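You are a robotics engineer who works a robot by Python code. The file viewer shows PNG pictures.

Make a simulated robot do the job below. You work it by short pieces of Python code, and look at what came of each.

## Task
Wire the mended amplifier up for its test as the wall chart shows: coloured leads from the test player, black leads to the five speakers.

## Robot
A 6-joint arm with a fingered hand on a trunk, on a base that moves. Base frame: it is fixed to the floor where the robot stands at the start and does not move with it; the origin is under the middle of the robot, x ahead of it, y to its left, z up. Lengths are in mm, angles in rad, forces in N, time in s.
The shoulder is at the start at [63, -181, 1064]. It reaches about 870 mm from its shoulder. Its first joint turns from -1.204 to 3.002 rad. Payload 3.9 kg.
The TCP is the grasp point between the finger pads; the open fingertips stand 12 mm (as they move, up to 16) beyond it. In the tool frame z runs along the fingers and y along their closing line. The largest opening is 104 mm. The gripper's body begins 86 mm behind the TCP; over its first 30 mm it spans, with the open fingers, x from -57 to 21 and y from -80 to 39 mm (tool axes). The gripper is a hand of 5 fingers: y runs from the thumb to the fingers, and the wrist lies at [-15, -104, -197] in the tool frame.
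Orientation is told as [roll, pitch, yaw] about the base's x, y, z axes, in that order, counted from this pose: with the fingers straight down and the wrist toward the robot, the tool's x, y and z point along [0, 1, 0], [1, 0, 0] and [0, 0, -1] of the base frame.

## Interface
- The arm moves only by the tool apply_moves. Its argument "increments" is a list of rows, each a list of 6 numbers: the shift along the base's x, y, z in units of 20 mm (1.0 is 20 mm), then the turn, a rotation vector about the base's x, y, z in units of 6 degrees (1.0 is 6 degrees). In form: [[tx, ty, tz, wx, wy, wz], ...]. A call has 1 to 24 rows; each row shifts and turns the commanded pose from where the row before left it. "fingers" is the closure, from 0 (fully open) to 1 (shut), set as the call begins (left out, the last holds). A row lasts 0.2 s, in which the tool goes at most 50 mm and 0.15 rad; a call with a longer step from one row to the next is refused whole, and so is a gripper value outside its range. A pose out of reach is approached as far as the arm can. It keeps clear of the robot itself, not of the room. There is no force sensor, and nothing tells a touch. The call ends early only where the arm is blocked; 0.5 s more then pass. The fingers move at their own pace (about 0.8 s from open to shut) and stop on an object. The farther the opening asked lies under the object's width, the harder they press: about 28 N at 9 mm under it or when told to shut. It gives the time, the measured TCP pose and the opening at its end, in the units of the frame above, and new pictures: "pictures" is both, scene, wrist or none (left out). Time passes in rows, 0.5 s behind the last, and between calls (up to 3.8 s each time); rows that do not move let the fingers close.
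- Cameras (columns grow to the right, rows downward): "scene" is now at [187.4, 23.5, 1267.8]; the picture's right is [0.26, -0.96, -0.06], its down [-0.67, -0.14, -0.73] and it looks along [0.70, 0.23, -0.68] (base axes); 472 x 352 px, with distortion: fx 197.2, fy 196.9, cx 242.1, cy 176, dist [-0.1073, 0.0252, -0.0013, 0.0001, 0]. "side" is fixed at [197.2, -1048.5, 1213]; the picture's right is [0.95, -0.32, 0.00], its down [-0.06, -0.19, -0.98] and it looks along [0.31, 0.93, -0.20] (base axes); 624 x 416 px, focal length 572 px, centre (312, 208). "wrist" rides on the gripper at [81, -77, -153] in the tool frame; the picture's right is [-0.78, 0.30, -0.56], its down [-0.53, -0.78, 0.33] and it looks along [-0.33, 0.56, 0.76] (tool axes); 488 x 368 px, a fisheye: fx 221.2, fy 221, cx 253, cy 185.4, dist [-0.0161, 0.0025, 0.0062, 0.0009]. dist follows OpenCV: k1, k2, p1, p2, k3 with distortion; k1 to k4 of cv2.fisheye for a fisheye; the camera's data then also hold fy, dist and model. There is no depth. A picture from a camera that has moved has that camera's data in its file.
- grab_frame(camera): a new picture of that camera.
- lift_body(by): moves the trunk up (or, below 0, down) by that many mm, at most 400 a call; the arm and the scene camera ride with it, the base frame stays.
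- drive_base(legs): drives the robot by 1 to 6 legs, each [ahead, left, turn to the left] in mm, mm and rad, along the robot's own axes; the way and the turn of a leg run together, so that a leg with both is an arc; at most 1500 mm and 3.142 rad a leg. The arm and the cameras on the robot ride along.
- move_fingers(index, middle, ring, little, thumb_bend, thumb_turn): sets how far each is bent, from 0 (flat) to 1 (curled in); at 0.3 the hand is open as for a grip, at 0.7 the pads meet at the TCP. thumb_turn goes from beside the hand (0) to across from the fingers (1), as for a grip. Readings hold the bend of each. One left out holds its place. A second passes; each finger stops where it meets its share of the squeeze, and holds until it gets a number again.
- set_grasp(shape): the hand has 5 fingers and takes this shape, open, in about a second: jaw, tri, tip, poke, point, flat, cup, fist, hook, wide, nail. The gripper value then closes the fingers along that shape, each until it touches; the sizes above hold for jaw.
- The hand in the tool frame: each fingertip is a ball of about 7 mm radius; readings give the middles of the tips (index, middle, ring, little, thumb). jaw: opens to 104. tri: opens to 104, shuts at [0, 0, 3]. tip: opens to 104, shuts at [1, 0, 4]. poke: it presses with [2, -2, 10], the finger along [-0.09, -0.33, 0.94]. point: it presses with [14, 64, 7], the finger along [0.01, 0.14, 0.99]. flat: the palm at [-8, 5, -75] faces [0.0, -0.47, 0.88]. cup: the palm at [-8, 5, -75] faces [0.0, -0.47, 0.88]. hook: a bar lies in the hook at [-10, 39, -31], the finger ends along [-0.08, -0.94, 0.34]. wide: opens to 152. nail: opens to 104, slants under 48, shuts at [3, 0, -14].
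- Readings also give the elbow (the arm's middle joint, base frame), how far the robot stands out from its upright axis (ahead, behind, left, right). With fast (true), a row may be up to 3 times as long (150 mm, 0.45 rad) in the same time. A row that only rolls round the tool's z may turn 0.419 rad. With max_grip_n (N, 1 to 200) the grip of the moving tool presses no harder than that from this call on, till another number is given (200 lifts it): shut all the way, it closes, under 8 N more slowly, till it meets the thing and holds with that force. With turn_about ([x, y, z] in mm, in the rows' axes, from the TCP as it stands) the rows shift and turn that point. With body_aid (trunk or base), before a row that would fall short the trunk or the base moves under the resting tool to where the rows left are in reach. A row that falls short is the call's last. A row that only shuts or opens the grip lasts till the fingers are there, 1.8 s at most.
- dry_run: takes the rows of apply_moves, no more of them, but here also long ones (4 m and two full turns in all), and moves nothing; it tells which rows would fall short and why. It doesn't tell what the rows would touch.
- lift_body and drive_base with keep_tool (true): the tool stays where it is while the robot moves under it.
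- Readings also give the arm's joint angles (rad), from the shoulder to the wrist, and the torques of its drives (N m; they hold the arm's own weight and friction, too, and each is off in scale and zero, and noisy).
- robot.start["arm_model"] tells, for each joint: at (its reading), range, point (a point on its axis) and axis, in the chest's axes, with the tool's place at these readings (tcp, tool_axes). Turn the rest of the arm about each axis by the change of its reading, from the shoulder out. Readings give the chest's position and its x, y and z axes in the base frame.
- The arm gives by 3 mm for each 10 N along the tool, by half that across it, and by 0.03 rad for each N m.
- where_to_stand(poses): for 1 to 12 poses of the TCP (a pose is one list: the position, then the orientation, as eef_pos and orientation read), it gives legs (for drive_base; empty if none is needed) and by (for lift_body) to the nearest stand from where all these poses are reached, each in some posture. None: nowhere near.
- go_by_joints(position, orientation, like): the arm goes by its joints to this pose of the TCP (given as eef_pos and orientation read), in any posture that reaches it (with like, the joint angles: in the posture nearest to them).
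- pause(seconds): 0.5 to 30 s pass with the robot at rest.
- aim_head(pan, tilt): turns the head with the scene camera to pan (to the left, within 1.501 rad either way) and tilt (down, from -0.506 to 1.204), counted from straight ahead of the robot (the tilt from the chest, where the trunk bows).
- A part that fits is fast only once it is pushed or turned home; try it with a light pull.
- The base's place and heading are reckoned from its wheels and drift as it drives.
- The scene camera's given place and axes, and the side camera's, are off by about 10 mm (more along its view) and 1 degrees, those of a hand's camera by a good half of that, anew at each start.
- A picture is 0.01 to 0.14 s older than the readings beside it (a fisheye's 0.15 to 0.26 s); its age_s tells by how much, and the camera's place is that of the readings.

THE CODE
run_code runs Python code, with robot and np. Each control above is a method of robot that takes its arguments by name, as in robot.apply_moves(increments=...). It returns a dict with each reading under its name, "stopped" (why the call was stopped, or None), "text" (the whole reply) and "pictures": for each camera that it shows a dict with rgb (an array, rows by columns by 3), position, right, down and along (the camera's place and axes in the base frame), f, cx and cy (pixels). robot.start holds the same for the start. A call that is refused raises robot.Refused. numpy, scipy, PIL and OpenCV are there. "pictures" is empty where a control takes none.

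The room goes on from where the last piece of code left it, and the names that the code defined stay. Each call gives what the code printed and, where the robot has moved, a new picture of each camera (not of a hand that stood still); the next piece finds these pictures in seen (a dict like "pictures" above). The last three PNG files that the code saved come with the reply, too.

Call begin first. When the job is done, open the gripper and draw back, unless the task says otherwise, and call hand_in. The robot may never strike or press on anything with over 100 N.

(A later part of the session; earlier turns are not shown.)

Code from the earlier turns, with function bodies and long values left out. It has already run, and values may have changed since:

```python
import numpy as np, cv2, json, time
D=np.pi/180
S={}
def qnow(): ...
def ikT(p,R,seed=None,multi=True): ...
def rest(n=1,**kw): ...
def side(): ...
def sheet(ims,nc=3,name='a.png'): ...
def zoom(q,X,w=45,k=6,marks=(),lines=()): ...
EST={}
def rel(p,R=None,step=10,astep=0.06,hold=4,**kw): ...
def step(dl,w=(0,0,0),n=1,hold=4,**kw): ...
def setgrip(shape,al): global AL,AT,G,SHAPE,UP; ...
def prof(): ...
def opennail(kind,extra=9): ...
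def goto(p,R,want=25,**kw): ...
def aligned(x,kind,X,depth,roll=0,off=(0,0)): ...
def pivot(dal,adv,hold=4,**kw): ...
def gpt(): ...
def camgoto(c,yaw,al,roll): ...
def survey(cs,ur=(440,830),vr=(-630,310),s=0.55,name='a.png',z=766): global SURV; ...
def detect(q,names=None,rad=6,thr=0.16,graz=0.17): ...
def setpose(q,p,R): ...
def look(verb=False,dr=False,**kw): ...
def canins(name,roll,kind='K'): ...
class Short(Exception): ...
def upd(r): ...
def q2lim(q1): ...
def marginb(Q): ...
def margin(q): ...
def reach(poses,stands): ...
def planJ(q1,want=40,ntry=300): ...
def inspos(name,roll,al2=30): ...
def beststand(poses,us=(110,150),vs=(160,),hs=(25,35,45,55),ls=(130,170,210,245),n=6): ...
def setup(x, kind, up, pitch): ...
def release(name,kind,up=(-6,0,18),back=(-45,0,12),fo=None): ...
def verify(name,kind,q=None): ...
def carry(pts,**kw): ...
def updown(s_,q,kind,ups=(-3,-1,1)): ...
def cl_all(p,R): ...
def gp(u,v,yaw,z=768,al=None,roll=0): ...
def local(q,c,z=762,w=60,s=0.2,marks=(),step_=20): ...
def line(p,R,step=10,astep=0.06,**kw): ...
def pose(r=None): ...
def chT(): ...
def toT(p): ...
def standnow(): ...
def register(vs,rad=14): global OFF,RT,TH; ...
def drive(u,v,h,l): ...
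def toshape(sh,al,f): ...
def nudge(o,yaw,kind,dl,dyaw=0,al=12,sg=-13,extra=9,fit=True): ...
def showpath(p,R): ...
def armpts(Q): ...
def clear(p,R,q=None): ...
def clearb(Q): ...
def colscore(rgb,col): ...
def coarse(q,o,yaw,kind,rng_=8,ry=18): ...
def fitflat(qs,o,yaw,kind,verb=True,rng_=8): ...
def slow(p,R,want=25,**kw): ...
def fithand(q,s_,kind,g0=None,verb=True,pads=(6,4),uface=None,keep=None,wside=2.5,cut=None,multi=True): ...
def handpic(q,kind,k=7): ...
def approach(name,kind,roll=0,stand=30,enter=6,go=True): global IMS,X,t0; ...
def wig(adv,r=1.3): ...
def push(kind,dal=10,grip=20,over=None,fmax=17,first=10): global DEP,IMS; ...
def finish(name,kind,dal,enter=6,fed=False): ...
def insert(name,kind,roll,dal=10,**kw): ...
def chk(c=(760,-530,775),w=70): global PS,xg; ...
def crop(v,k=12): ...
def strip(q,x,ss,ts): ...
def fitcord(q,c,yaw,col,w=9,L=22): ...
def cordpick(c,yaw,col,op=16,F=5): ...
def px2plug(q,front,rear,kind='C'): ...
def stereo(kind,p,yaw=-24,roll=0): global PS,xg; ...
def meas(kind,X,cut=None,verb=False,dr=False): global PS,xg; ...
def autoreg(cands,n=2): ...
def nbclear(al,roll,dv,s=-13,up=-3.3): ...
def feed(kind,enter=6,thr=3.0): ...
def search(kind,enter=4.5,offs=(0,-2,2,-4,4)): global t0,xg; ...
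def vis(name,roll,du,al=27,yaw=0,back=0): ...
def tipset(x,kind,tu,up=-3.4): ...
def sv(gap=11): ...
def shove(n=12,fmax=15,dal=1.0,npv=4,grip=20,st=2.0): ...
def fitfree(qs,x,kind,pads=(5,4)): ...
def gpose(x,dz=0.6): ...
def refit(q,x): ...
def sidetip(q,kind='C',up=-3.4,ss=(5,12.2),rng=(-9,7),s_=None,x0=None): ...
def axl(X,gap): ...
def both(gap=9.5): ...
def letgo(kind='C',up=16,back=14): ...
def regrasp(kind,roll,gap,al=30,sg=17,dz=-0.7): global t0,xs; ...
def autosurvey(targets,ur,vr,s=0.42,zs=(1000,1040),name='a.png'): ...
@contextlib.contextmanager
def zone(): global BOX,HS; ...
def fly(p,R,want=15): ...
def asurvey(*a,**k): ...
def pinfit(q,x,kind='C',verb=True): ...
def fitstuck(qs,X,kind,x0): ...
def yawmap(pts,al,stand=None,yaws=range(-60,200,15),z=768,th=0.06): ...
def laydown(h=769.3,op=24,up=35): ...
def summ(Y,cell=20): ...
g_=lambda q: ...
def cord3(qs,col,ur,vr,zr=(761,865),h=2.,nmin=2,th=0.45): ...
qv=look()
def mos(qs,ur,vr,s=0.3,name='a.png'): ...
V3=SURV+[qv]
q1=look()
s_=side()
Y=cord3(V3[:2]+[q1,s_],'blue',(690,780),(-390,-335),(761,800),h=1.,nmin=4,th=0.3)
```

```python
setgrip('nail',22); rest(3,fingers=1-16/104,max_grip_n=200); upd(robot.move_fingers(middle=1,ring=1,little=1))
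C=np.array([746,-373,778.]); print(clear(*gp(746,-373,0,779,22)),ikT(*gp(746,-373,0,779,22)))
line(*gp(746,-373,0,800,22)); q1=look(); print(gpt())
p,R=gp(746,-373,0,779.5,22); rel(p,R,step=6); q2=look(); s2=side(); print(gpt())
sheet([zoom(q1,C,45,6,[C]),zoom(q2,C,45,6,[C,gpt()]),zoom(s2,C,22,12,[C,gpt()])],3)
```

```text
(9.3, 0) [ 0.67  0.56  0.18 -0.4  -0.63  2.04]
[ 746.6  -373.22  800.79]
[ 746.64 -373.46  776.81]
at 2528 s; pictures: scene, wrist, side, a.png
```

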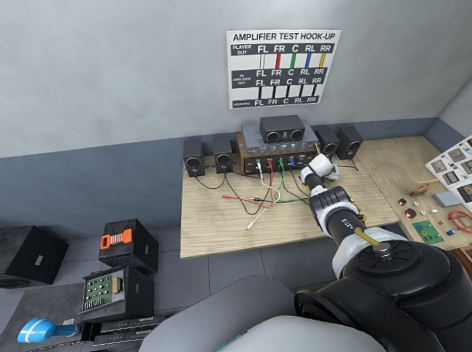

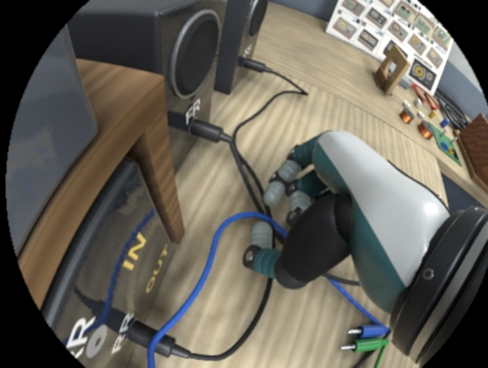

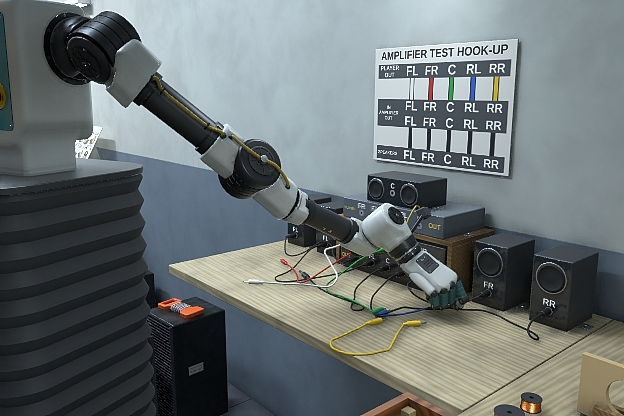

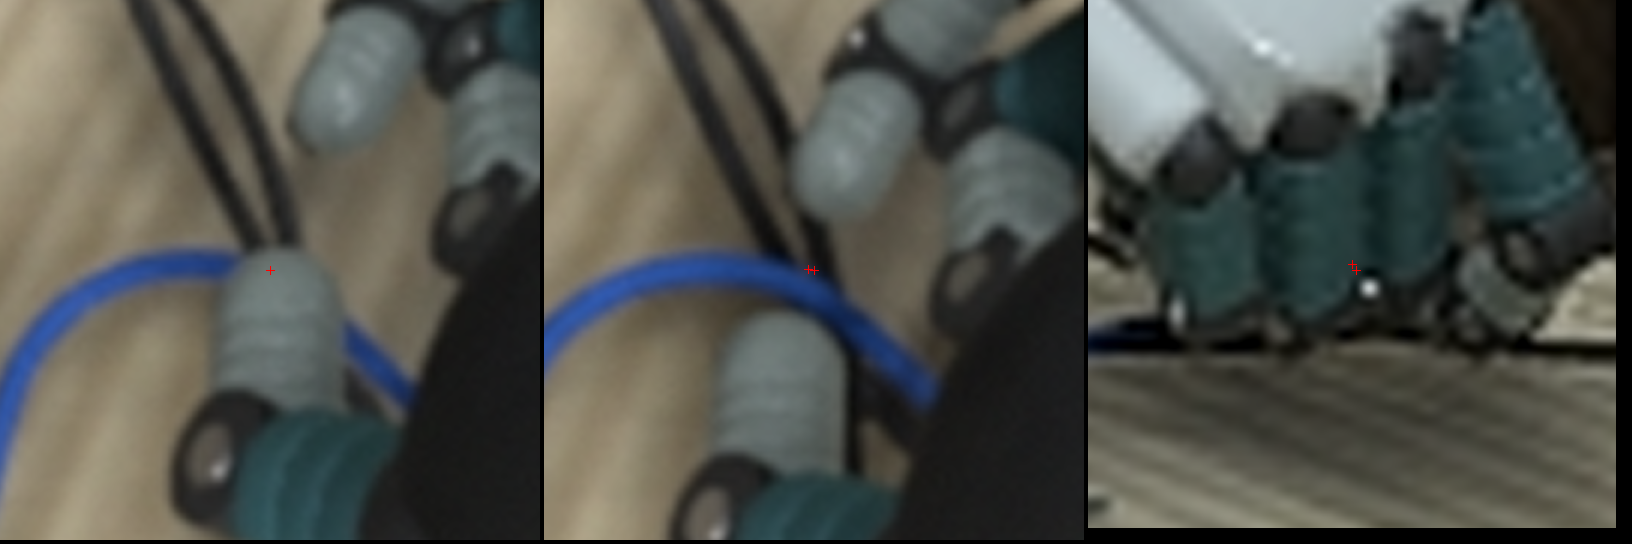

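```python
step([0,1,1.5]); rest(7,fingers=1.0,max_grip_n=5); q1=look(); print(S['opening'])
step([-3,3,25],n=4); q2=look(); s2=side()
sheet([zoom(q1,C,45,6),zoom(q2,gpt(),45,6),zoom(s2,C,34,8)],3)
```

```text
0.1
at 2539 s; pictures: scene, wrist, side, a.png
```

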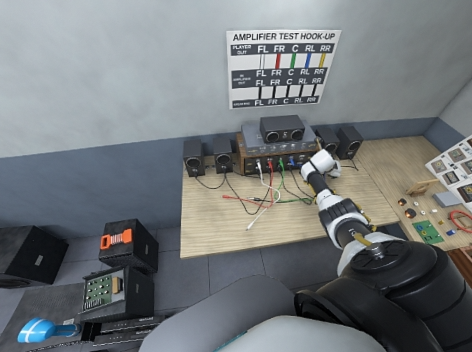

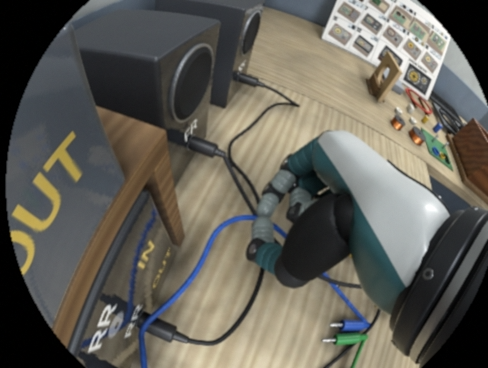

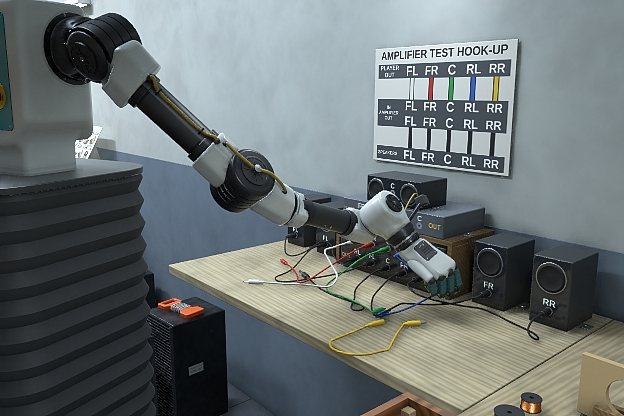

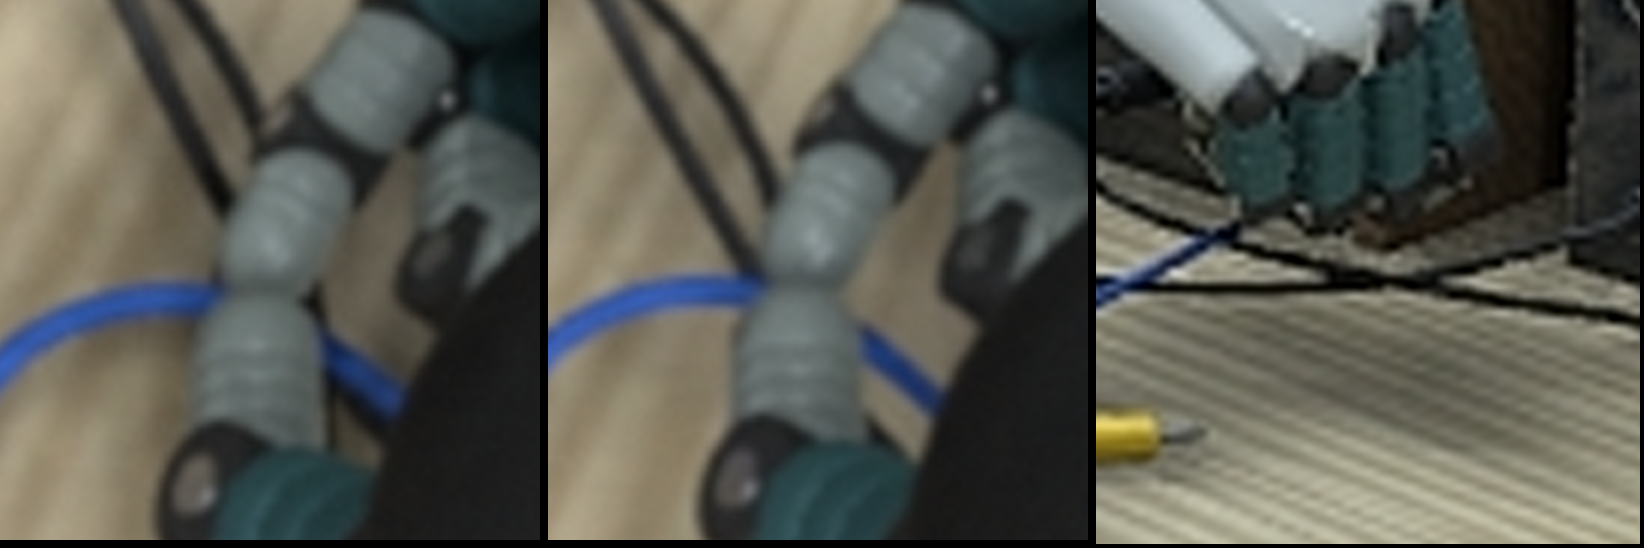

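```python
ims=[]; T_=np.array([755,-209,840.])
for a in ((742,-369,845,22,0),(740,-364,885,22,0),(738,-352,915,22,-5),(736,-335,942,22,-8)):
    print(np.linalg.norm(np.array(a[:3])-T_).round()); line(*gp(a[0],a[1],5,a[2],a[3],a[4]),step=6); ims.append(zoom(side(),np.array([700,-320,840.]),75,3))
sheet(ims,4)
```

```text
161.0
162.0
162.0
163.0
at 2547 s; pictures: scene, wrist, side, a.png
```

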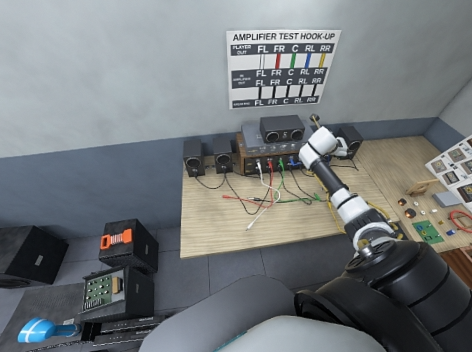

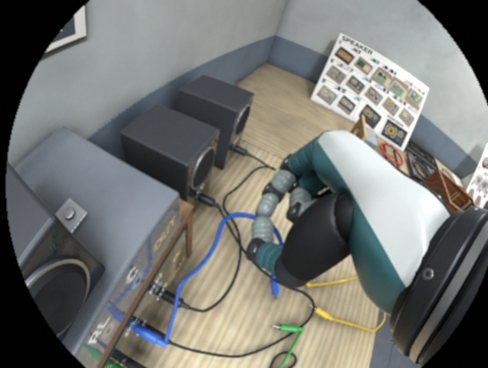

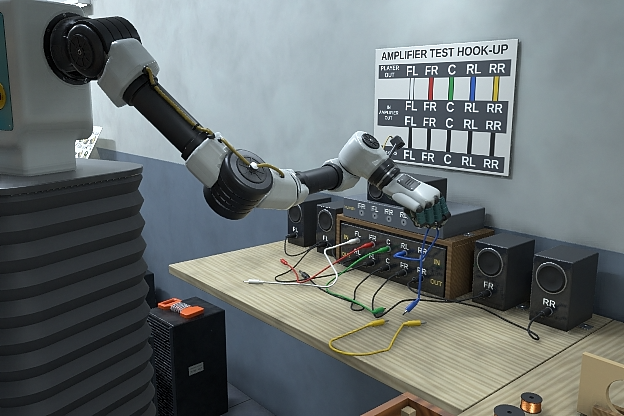

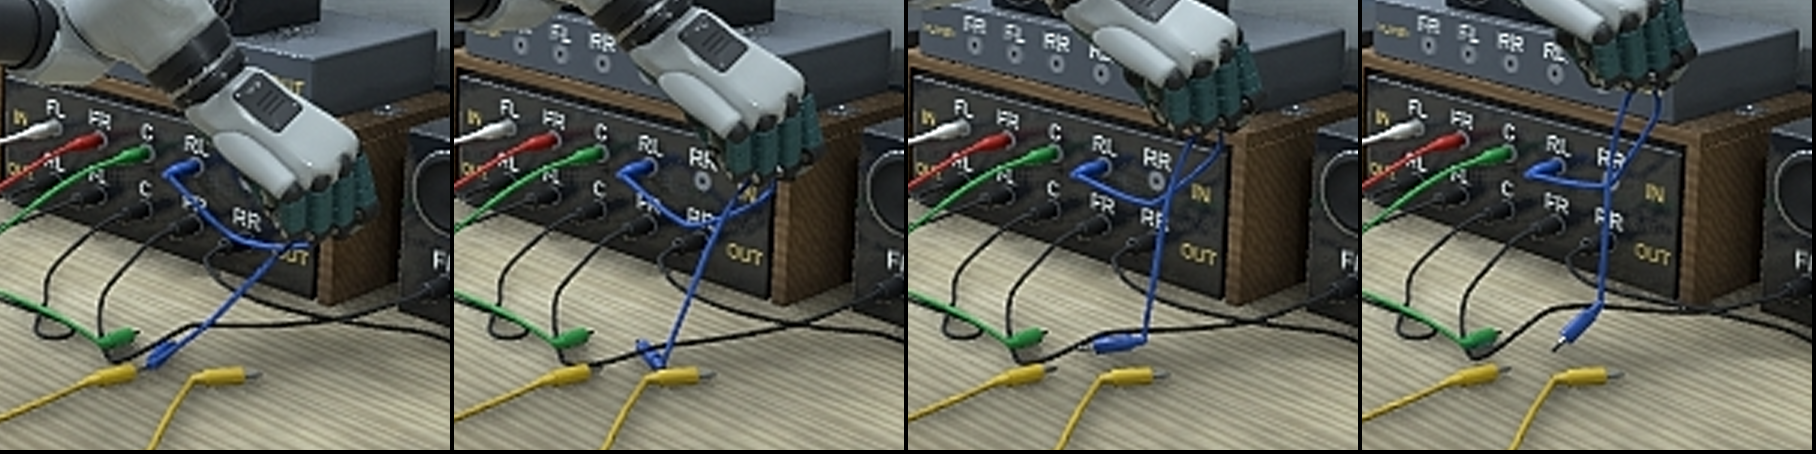

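```python
path=[(730,-315,5,963,22,-10),(690,-290,15,965,18,-12),(645,-240,10,965,12,-15),(632,-200,0,962,8,-15)]
for a in path: print(np.linalg.norm(np.array([a[0],a[1],a[3]])-T_).round(),reach([gp(*a)],[standnow()])[0])
ims=[]
for a in path:
    line(*gp(*a),step=8); ims.append(zoom(side(),np.array([660,-260,850.]),80,3))
sheet(ims,4)
```

```text
164.0 [[0.55]]
163.0 [[0.51]]
169.0 [[0.24]]
173.0 [[0.06]]
at 2558 s; pictures: scene, wrist, side, a.png
```

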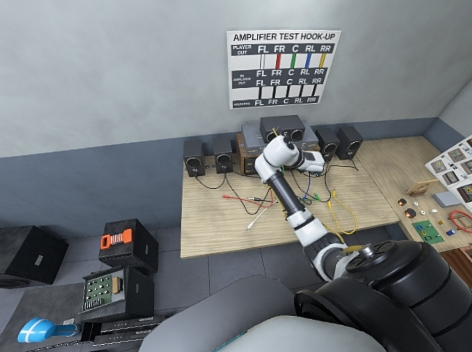

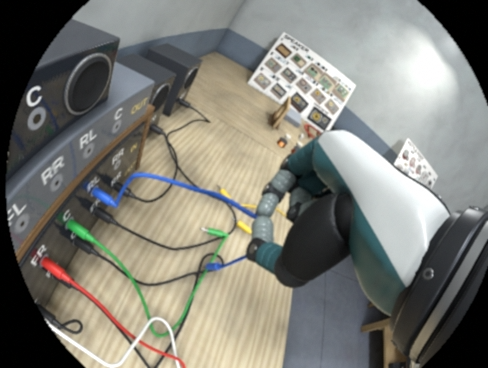

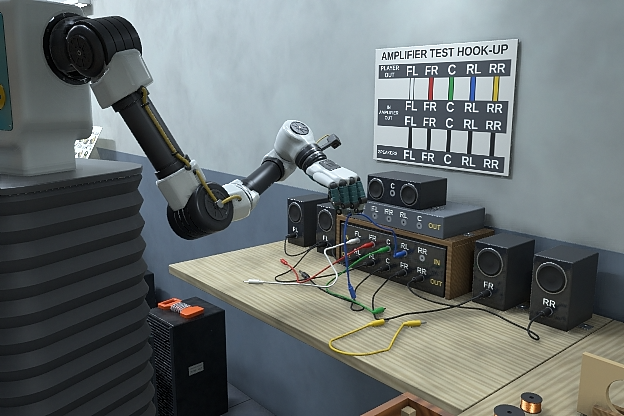

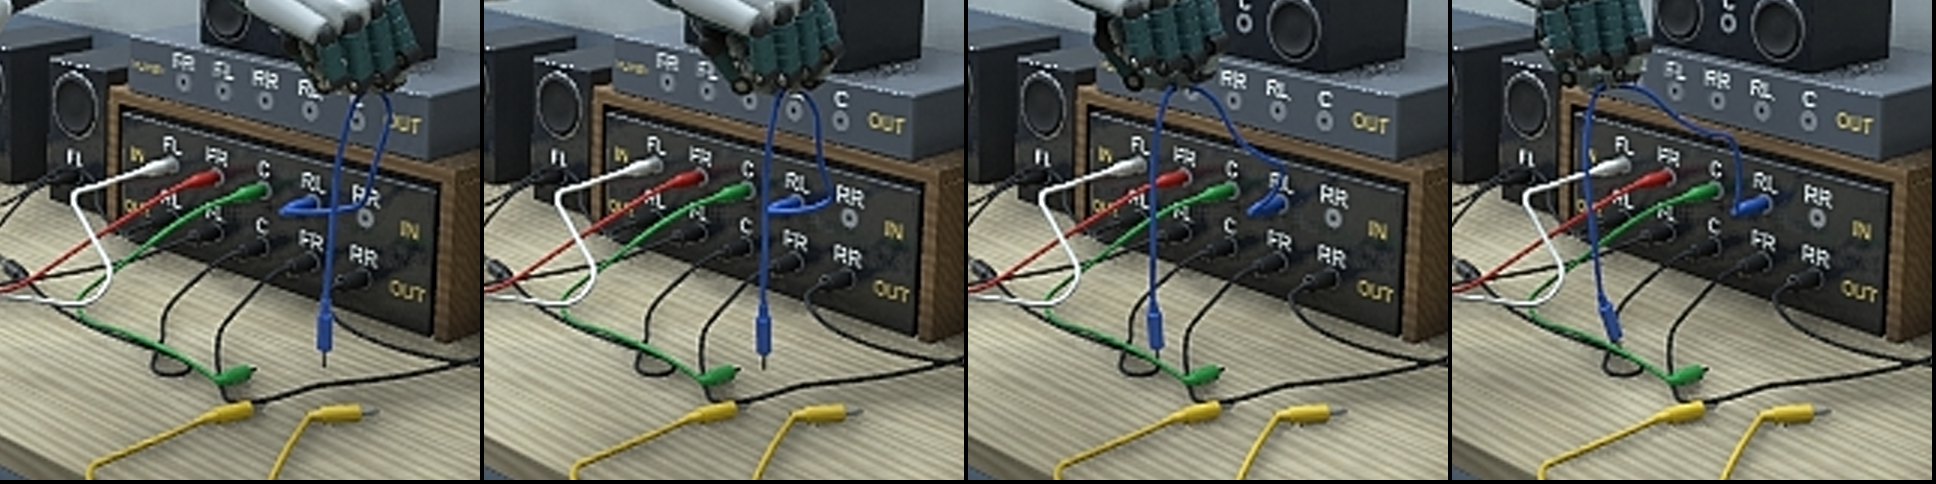

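```python
path=[(634,-200,10,972,12,-15),(624,-190,10,968,12,-18),(610,-185,12,950,12,-18)]
for a in path: print(np.linalg.norm(np.array([a[0],a[1],a[3]])-T_).round(),reach([gp(*a)],[standnow()])[0])
ims=[]
for a in path:
    line(*gp(*a),step=6); rest(3); ims.append(zoom(side(),np.array([660,-210,860.]),70,4))
sheet(ims,4)
```

```text
179.0 [[0.18]]
184.0 [[0.21]]
184.0 [[0.26]]
at 2569 s; pictures: scene, wrist, side, a.png
```

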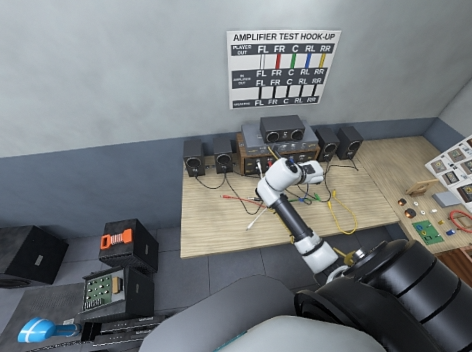

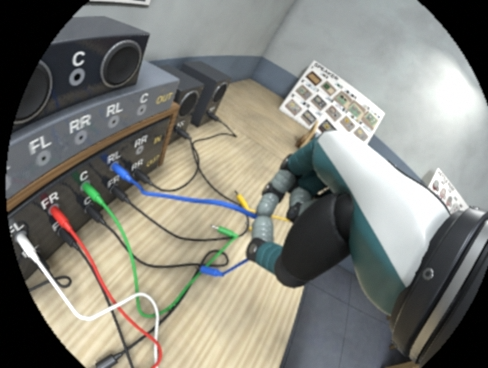

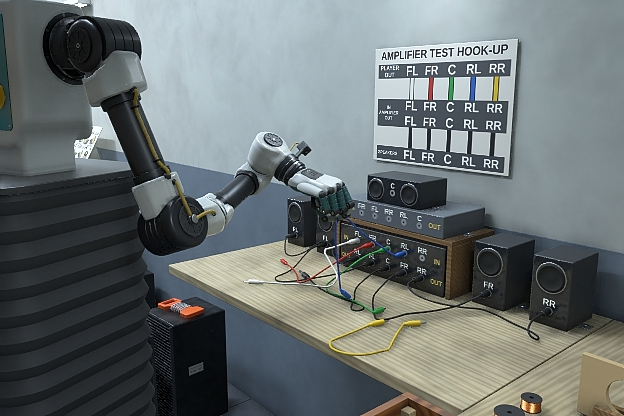

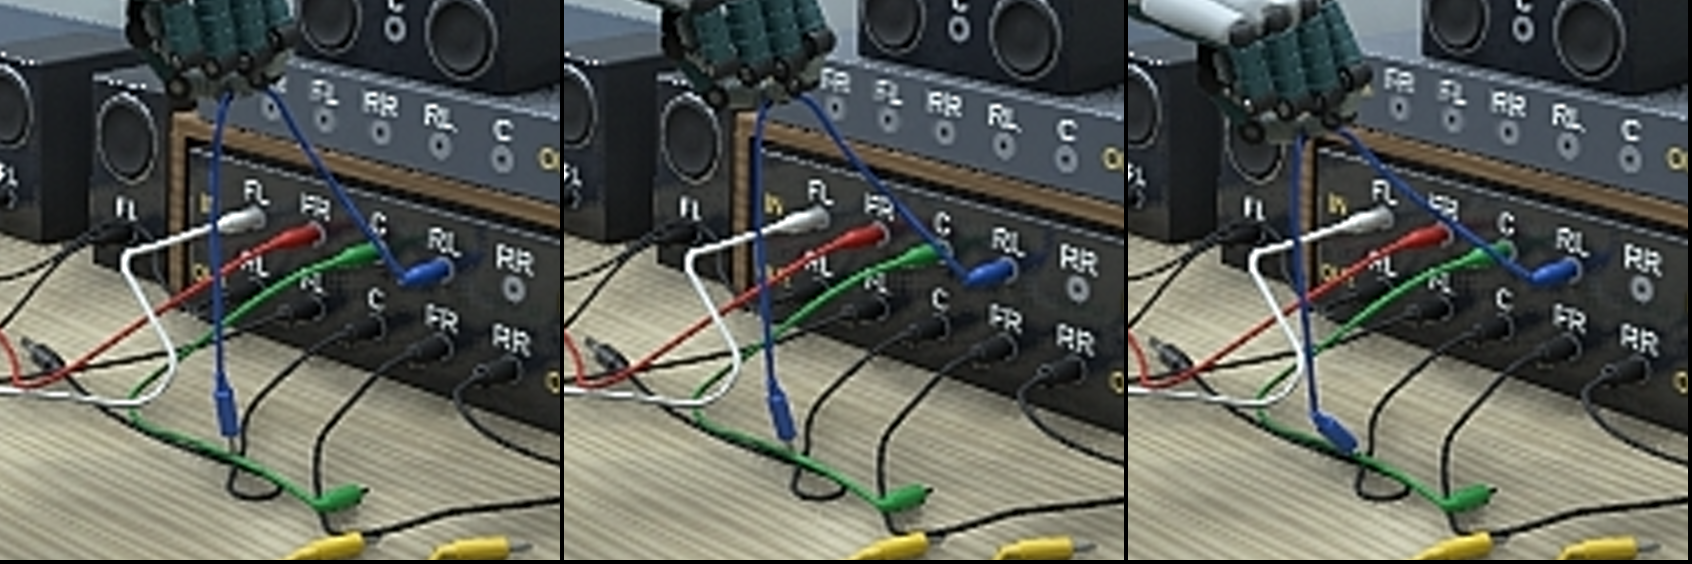

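```python
path=[(602,-190,10,920,12,-15),(592,-200,10,885,12,-10),(588,-210,10,850,12,-5),(590,-220,10,815,12,0)]
for a in path: print(np.linalg.norm(np.array([a[0],a[1],a[3]])-T_).round(),reach([gp(*a)],[standnow()])[0])
ims=[]
for a in path:
    line(*gp(*a),step=7); ims.append(zoom(side(),np.array([620,-210,830.]),60,4))
sheet(ims,4)
```

```text
174.0 [[0.27]]
169.0 [[0.33]]
167.0 [[0.41]]
167.0 [[0.47]]
at 2578 s; pictures: scene, wrist, side, a.png
```

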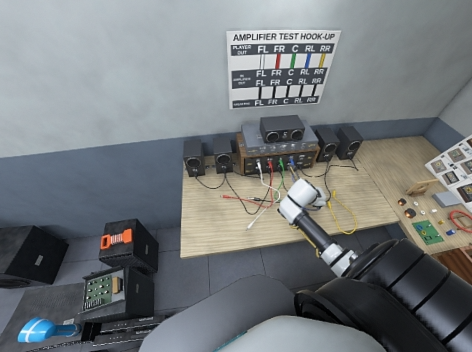

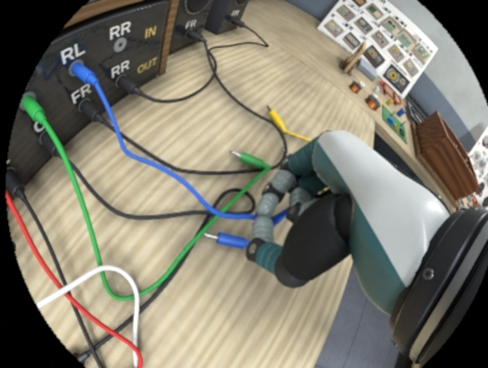

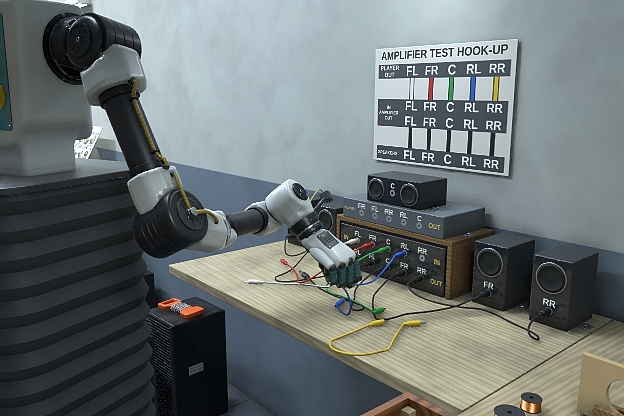

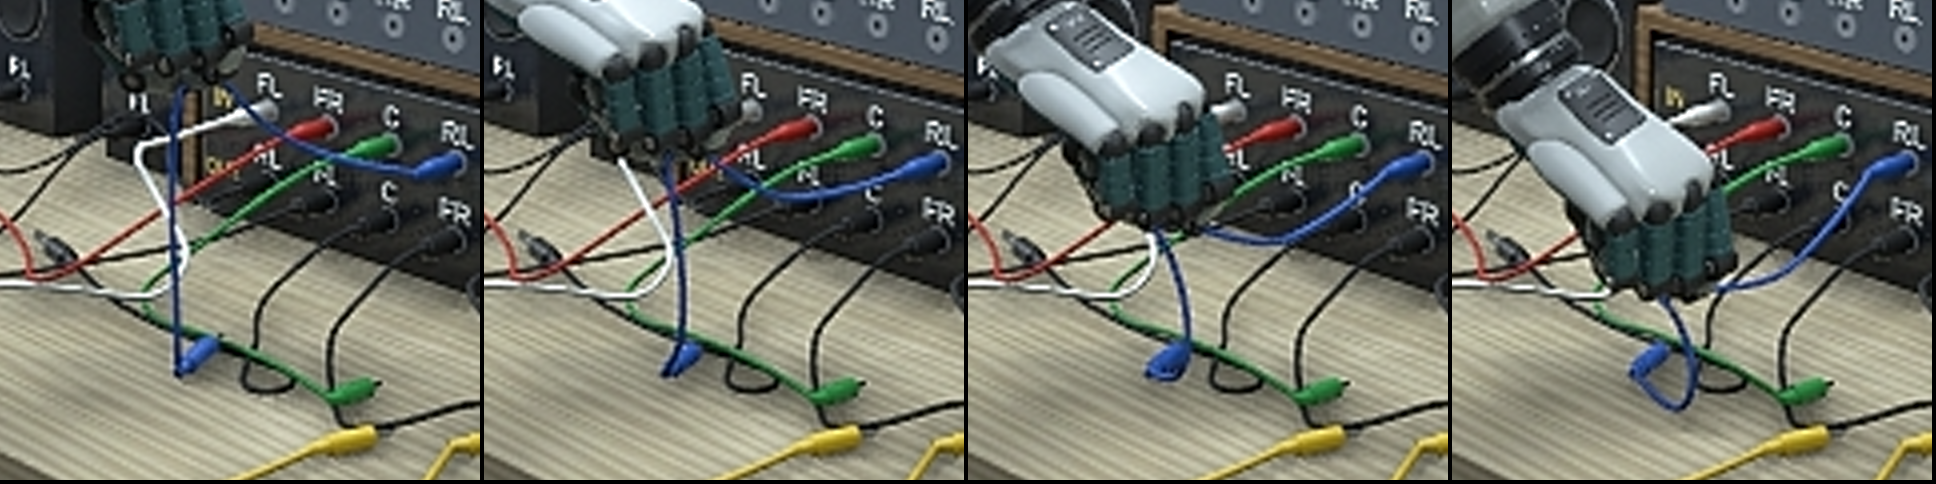

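```python
line(*gp(596,-238,10,790,12,0)); rest(4,fingers=1-24/104,max_grip_n=200); upd(robot.move_fingers(middle=1,ring=1,little=1)); step([0,0,65],n=5)
ZONES=[[[650,-300,700],[800,-40,845]],[[540,-300,700],[660,-40,815]]]
with zone(): survey([([640,-200,1030],50,-5,10),([570,-130,1010],50,-5,10)],ur=(440,830),vr=(-450,-60),s=0.3)
```

```text
Traceback (most recent call last):
  File "code57", line 6, in camgoto
    r=goto(p,R)
  File "code50", line 19, in goto
    r=runpath(pa,**kw); EST['p'],EST['R']=p,R; return r
  File "code10", line 50, in runpath
    r=upd(robot.apply_moves(increments=rows[i:i+24],**kw))
  File "code61", line 8, in upd
    if bad or r.get('stopped'): raise Short(str(r.get('stopped'))+' '+' '.join(str(r[k]) for k in bad))
                                ^^^^^^^^^^^^^^^^^^^^^^^^^^^^^^^^^^^^^^^^^^^^^^^^^^^^^^^^^^^^^^^^^^^^^^^
Short: None row 2 (row 2: the arm can't take that pose from this posture; short by 22.0 mm and 0.0 rad)
at 2589 s; pictures: scene, wrist, side
```

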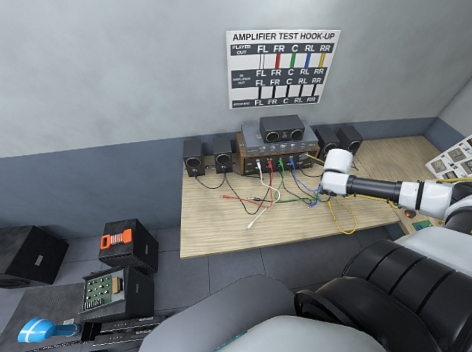

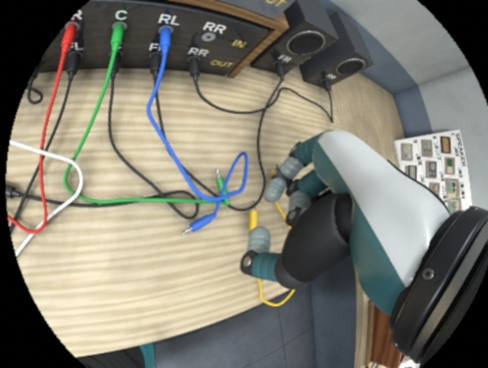

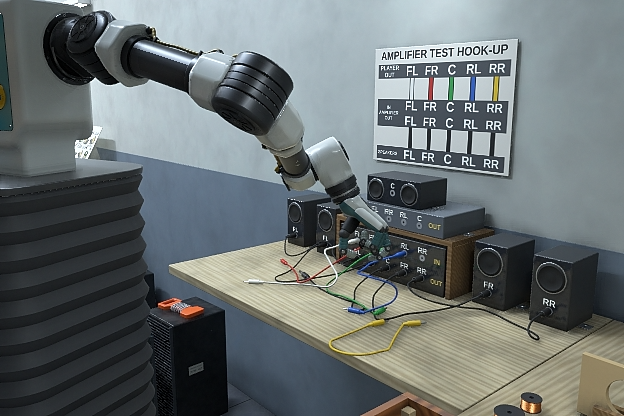

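```python
qv=look(); print(gpt(),qnow())
with zone(): survey([([640,-330,1010],50,-5,10)],ur=(440,830),vr=(-450,-60),s=0.3)
V3=SURV+[qv]; mos(V3,(440,830),(-450,-60)); s_=side()
Y=cord3(V3+[s_],'blue',(560,760),(-360,-180),h=1.5,nmin=3,th=0.3); print(sorted(summ(Y,16),key=lambda t:t[0][0]))
```

```text
[ 594.   -266.91  885.39] [-0.59  1.35  1.9   0.62 -1.14  1.62]
[([586, -251, 766], 254), ([586, -252, 777], 123), ([589, -261, 767], 170), ([591, -266, 772], 79), ([593, -272, 767], 189), ([600, -279, 768], 53), ([611, -285, 768], 160), ([613, -258, 836], 74), ([613, -250, 839], 60), ([614, -257, 848], 82), ([615, -288, 776], 112), ([616, -272, 838], 156), ([616, -263, 857], 67), ([617, -266, 764], 69), ([623, -283, 835], 41), ([623, -291, 773], 84), ([630, -288, 832], 56), ([633, -295, 774], 127), ([640, -294, 827], 53), ([645, -302, 781], 93), ([648, -299, 822], 37), ([656, -305, 812], 72), ([657, -306, 790], 50), ([660, -307, 803], 47)]
at 2592 s; pictures: scene, wrist, side, a.png
```

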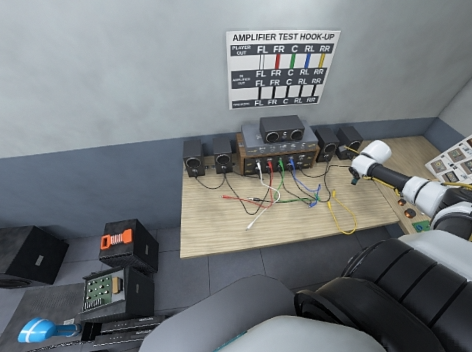

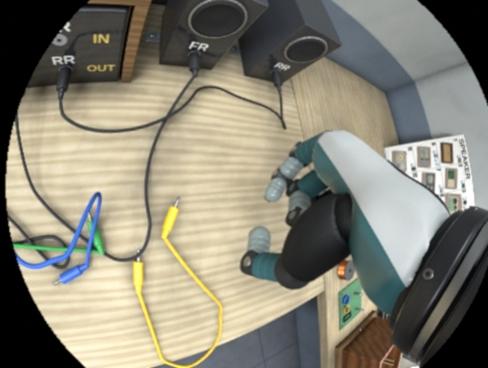

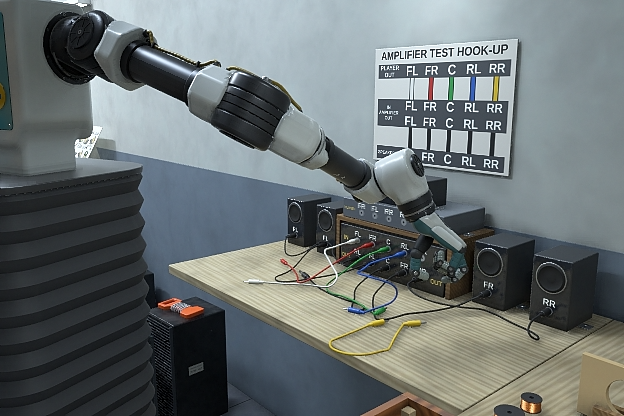

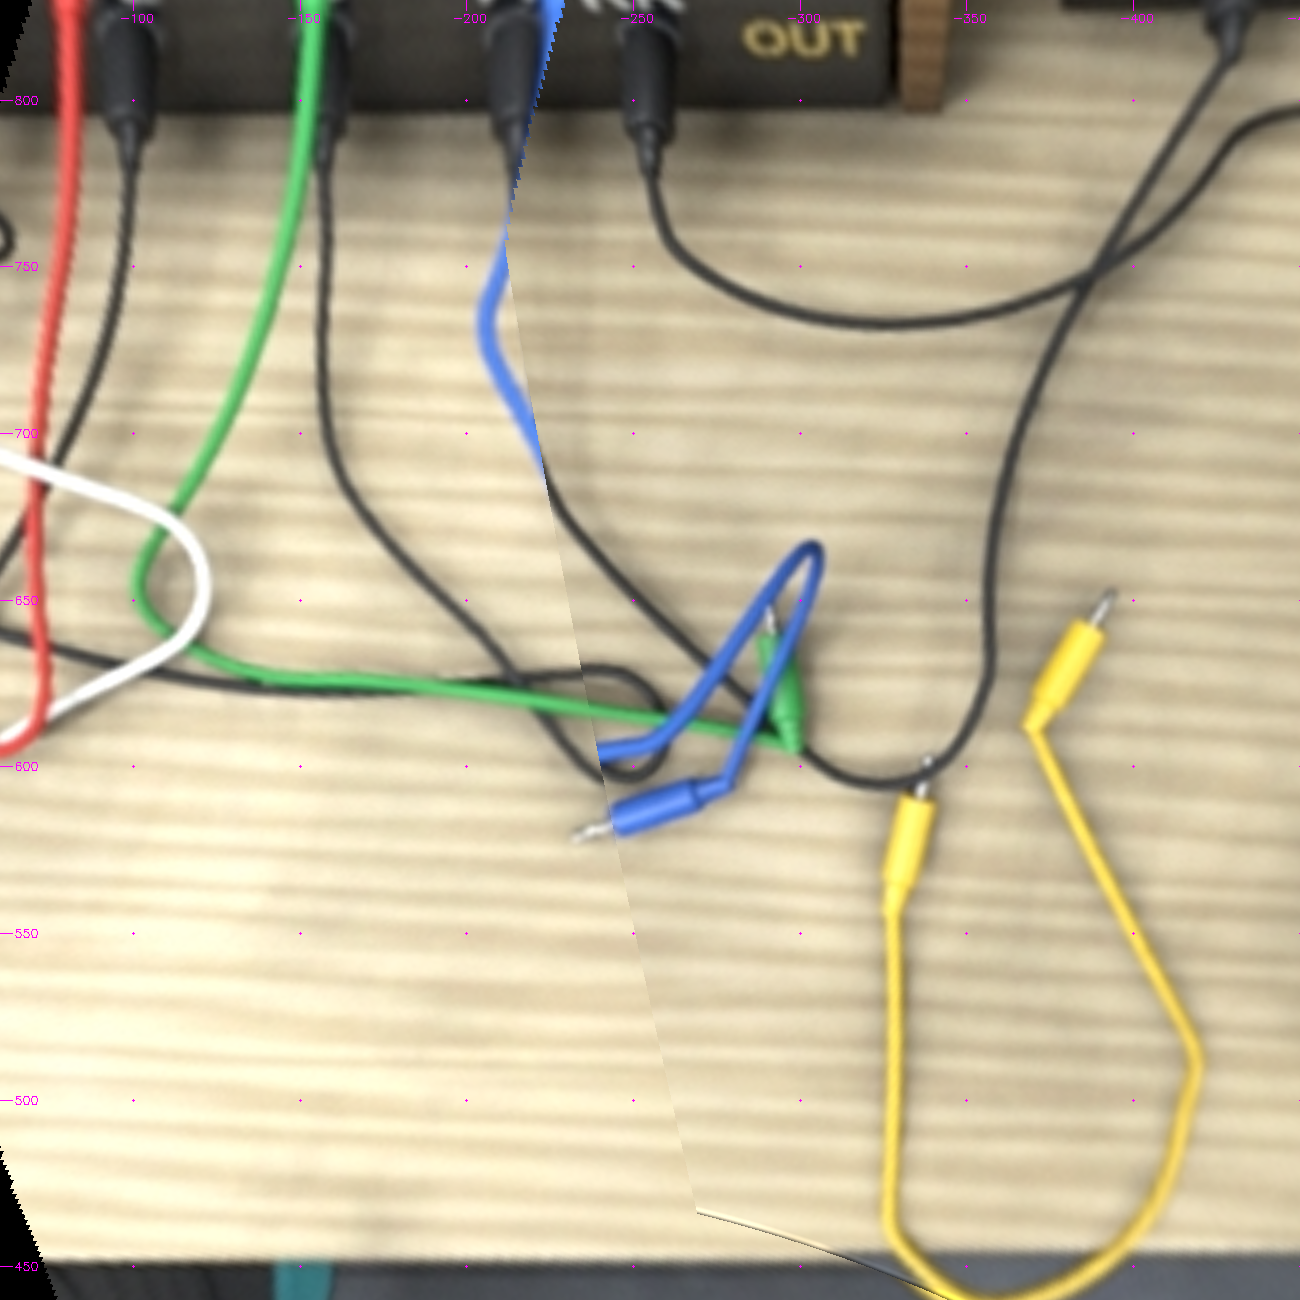

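```python
setgrip('nail',0); COL='blue'
ZONES=[[[600,-320,700],[800,-40,850]]]
for a in ((520,-262,108,800,0),(520,-262,108,800,10),(588,-259,108,794,0),(588,-259,108,768,0),(560,-200,95,785,0),(525,-130,75,785,0),(525,-130,75,768,0)):
    qq=ikT(*gp(*a)); print(a,qq,None if qq is None else round(margin(qq),2))
for a in ((530,-262,108,794,0,0),(530,-262,120,794,0,0),(530,-262,95,794,0,0),(530,-240,108,794,0,0),(530,-240,108,785,0,0)): print(a,reach([gp(*a)],[standnow()])[:2])
```

```text
(520, -262, 108, 800, 0) None None
(520, -262, 108, 800, 10) None None
(588, -259, 108, 794, 0) [-0.54  1.06  1.61  0.91 -0.4   0.18] 0.4
(588, -259, 108, 768, 0) [-0.44  0.95  1.53  0.96 -0.45  0.  ] 0.45
(560, -200, 95, 785, 0) [-0.55  0.83  1.77  0.3  -0.6   0.73] 0.6
(525, -130, 75, 785, 0) [-0.47  0.44  1.92 -0.13 -0.98  0.96] 0.36
(525, -130, 75, 768, 0) [-0.45  0.41  1.86 -0.15 -0.93  0.95] 0.33
(530, -262, 108, 794, 0, 0) (array([[-0.09]]), array([[[-0.88,  1.15,  1.65,  0.26, -0.11,  0.92]]]))
(530, -262, 120, 794, 0, 0) (array([[-0.15]]), array([[[-0.91,  1.28,  1.7 ,  1.01, -0.05,  0.13]]]))
(530, -262, 95, 794, 0, 0) (array([[0.06]]), array([[[-0.87,  1.11,  1.66, -0.04, -0.26,  1.35]]]))
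(530, -240, 108, 794, 0, 0) (array([[0.]]), array([[[-0.84,  1.11,  1.72,  0.31, -0.2 ,  0.83]]]))
(530, -240, 108, 785, 0, 0) (array([[0.04]]), array([[[-0.79,  1.06,  1.72,  0.44, -0.24,  0.65]]]))
at 2592 s; pictures: none, as the robot has not moved
```

```python
fly(*gp(530,-200,90,830,0),want=10); rest(3,fingers=1-19/104,max_grip_n=200); upd(robot.move_fingers(middle=1,ring=1,little=1))
line(*gp(535,-215,95,792,0)); line(*gp(586,-257,106,792,0),step=7); q=look()
x,ps=fitflat([q],np.array([583,-244.]),108*D,'C',rng_=12); sheet([zoom(q,gpt(),70,4),zoom(side(),gpt(),45,6),ps[0].pic(3)],3)
```

```text
Traceback (most recent call last):
  File "code266", line 15, in fly
    r=goto(p,R,want=want)
  File "code50", line 19, in goto
    r=runpath(pa,**kw); EST['p'],EST['R']=p,R; return r
  File "code10", line 50, in runpath
    r=upd(robot.apply_moves(increments=rows[i:i+24],**kw))
  File "code61", line 8, in upd
    if bad or r.get('stopped'): raise Short(str(r.get('stopped'))+' '+' '.join(str(r[k]) for k in bad))
                                ^^^^^^^^^^^^^^^^^^^^^^^^^^^^^^^^^^^^^^^^^^^^^^^^^^^^^^^^^^^^^^^^^^^^^^^
Short: None row 10 (row 10: the arm can't take that pose from this posture; short by 31.0 mm and 0.07 rad)
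at 2594 s; pictures: scene, wrist, side
```

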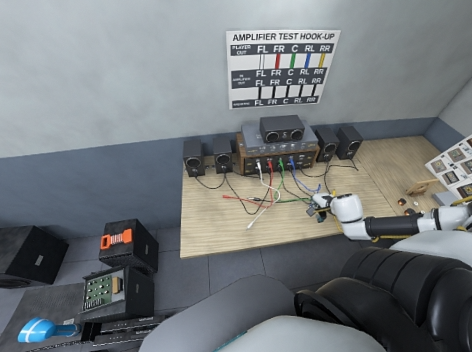

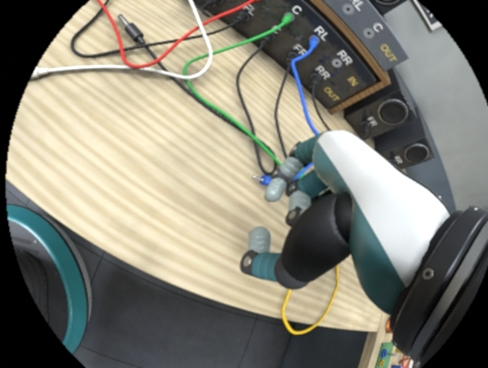

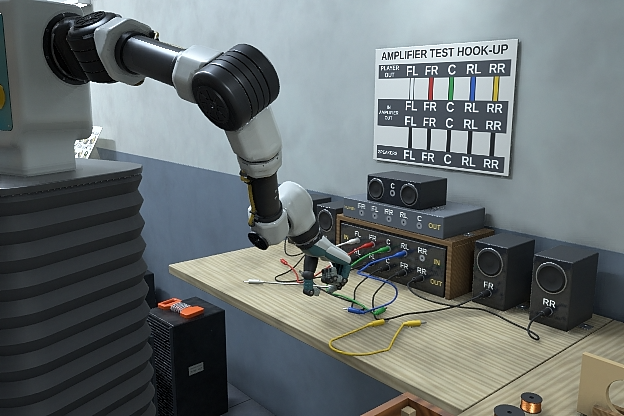

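```python
print(gpt(),qnow())
setgrip('nail',0); P=[gp(588,-259,108,768,0),gp(588,-259,108,795,0),gp(535,-215,95,792,0),gp(530,-150,75,770,0),gp(530,-150,75,830,0),gp(560,-300,30,850,0)]
setgrip('nail',27); P+=[gp(619,-293,9,768,27),gp(575,-333,-10,768,27),gp(628,-380,-33,768,27),gp(530,-150,60,768,27),gp(580,-200,20,930,27,-10),gp(600,-330,0,860,27,-10),gp(705,-246,-27,855,27,-10),gp(705,-234,-27,927,27,-10),gp(705,-142,-27,927,27,-10)]
for n in ('inRR','plC','plRR'): P+=inspos(n,-14)
stands=[(u,v,h*D,l) for u in (90,110,140) for v in (0,40,80,120) for h in (10,20,30) for l in (190,215,245)]
mg,Q,_=reach(P,stands); m2=np.minimum(mg,1.3-Q[...,1])
for i in np.argsort(-(np.minimum(m2,0.2).sum(1)+m2.min(1)*2))[:6]: print((np.array(stands[i])/[1,1,D,1]).round(),m2[i].round(2))
```

```text
[ 626.26 -429.07  873.2 ] [-1.01  1.33  1.87 -0.09 -0.55  1.71]
[140. 120.  10. 190.] [0.49 0.4  0.53 0.21 0.29 0.5  0.42 0.44 0.56 0.32 0.26 0.52 0.36 0.24 0.18 0.39 0.41 0.4  0.4  0.42 0.44 0.18 0.23 0.26]
[140. 120.  20. 245.] [0.22 0.19 0.29 0.28 0.4  0.41 0.47 0.46 0.37 0.2  0.43 0.6  0.42 0.23 0.17 0.46 0.51 0.32 0.49 0.53 0.56 0.31 0.36 0.39]
[140. 120.  10. 215.] [0.51 0.49 0.55 0.18 0.25 0.56 0.4  0.41 0.47 0.28 0.23 0.48 0.36 0.29 0.18 0.38 0.41 0.26 0.38 0.4  0.43 0.18 0.22 0.26]
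[110. 120.  20. 215.] [0.27 0.22 0.34 0.36 0.45 0.32 0.52 0.52 0.42 0.3  0.41 0.58 0.41 0.22 0.16 0.52 0.47 0.27 0.56 0.59 0.59 0.37 0.41 0.44]
[110. 120.  10. 190.] [0.55 0.48 0.59 0.23 0.3  0.5  0.44 0.45 0.43 0.33 0.28 0.52 0.37 0.3  0.23 0.41 0.39 0.15 0.41 0.44 0.47 0.22 0.27 0.3 ]
[ 90. 120.  20. 190.] [0.29 0.19 0.28 0.42 0.42 0.22 0.57 0.55 0.47 0.37 0.39 0.53 0.39 0.21 0.15 0.56 0.47 0.25 0.54 0.62 0.56 0.41 0.44 0.47]
at 2594 s; pictures: none, as the robot has not moved
```

```python
p,R=pose(); EST['p'],EST['R']=p,R; print(gpt())
drive(125,115,12,200)
setgrip('nail',0); p,R=pose(); EST['p'],EST['R']=p,R; print(gpt())
ZONES=[[[595,-320,700],[800,-40,850]]]
with zone():
    print(clear(*pose()))
    autoreg([(u,v,y,z,al) for z,al in ((905,15),(915,25)) for u,v,y in ((670,-240,35),(660,-140,40),(680,-280,20),(650,-180,10))])
```

```text
[ 525.48 -228.47  817.46]
(126.8, 117.1, 0.21546509799995883, 200.0) [ 485.04 -304.31  786.9 ]
[ 485.94 -301.25  801.27]
(29.7, 17)
at (670, -240, 35, 905, 15)
at (660, -140, 40, 905, 15)
reg 6 [-0.73 -0.48 -1.12 -3.15  2.2  -1.8 ] 0.03
reg 7 [-1.56 -0.76 -1.65 -2.03  1.03 -3.69] 0.05
turn mrad 0.7 shift [0.19 1.31 1.04] (126.8, 118.1, 0.21618070804450074, 200.0)
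at 2604 s; pictures: scene, wrist, side
```

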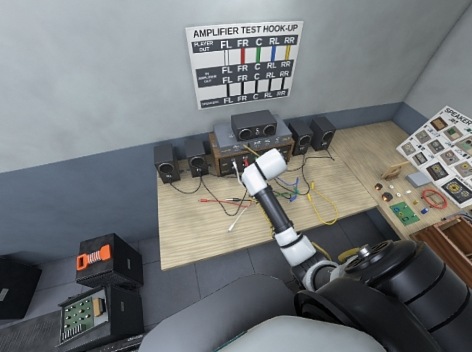

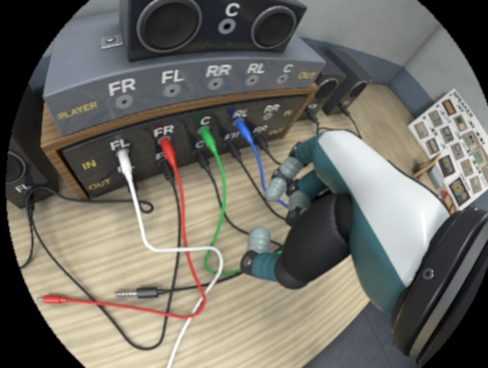

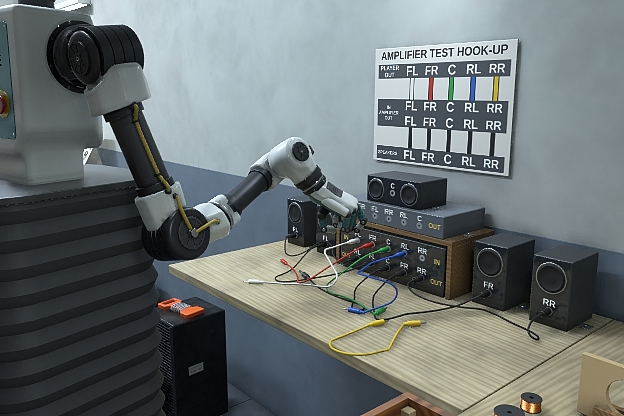

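```python
line(*gp(560,-200,70,890,5)); line(*gp(525,-240,100,835,0)); rest(3,fingers=1-19/104,max_grip_n=200); upd(robot.move_fingers(middle=1,ring=1,little=1))
line(*gp(525,-255,106,792,0)); line(*gp(586,-257,106,792,0),step=7); q=look()
x,ps=fitflat([q],np.array([583,-244.]),108*D,'C',rng_=12); sheet([zoom(q,gpt(),70,4),zoom(side(),gpt(),45,6),ps[0].pic(3)],3)
```

```text
flat [ 583.5 -244.2  764.9] [110.  -0.] rms 1.48 coarse 0.76 [ 0.5 -0.2]
at 2617 s; pictures: scene, wrist, side, a.png
```

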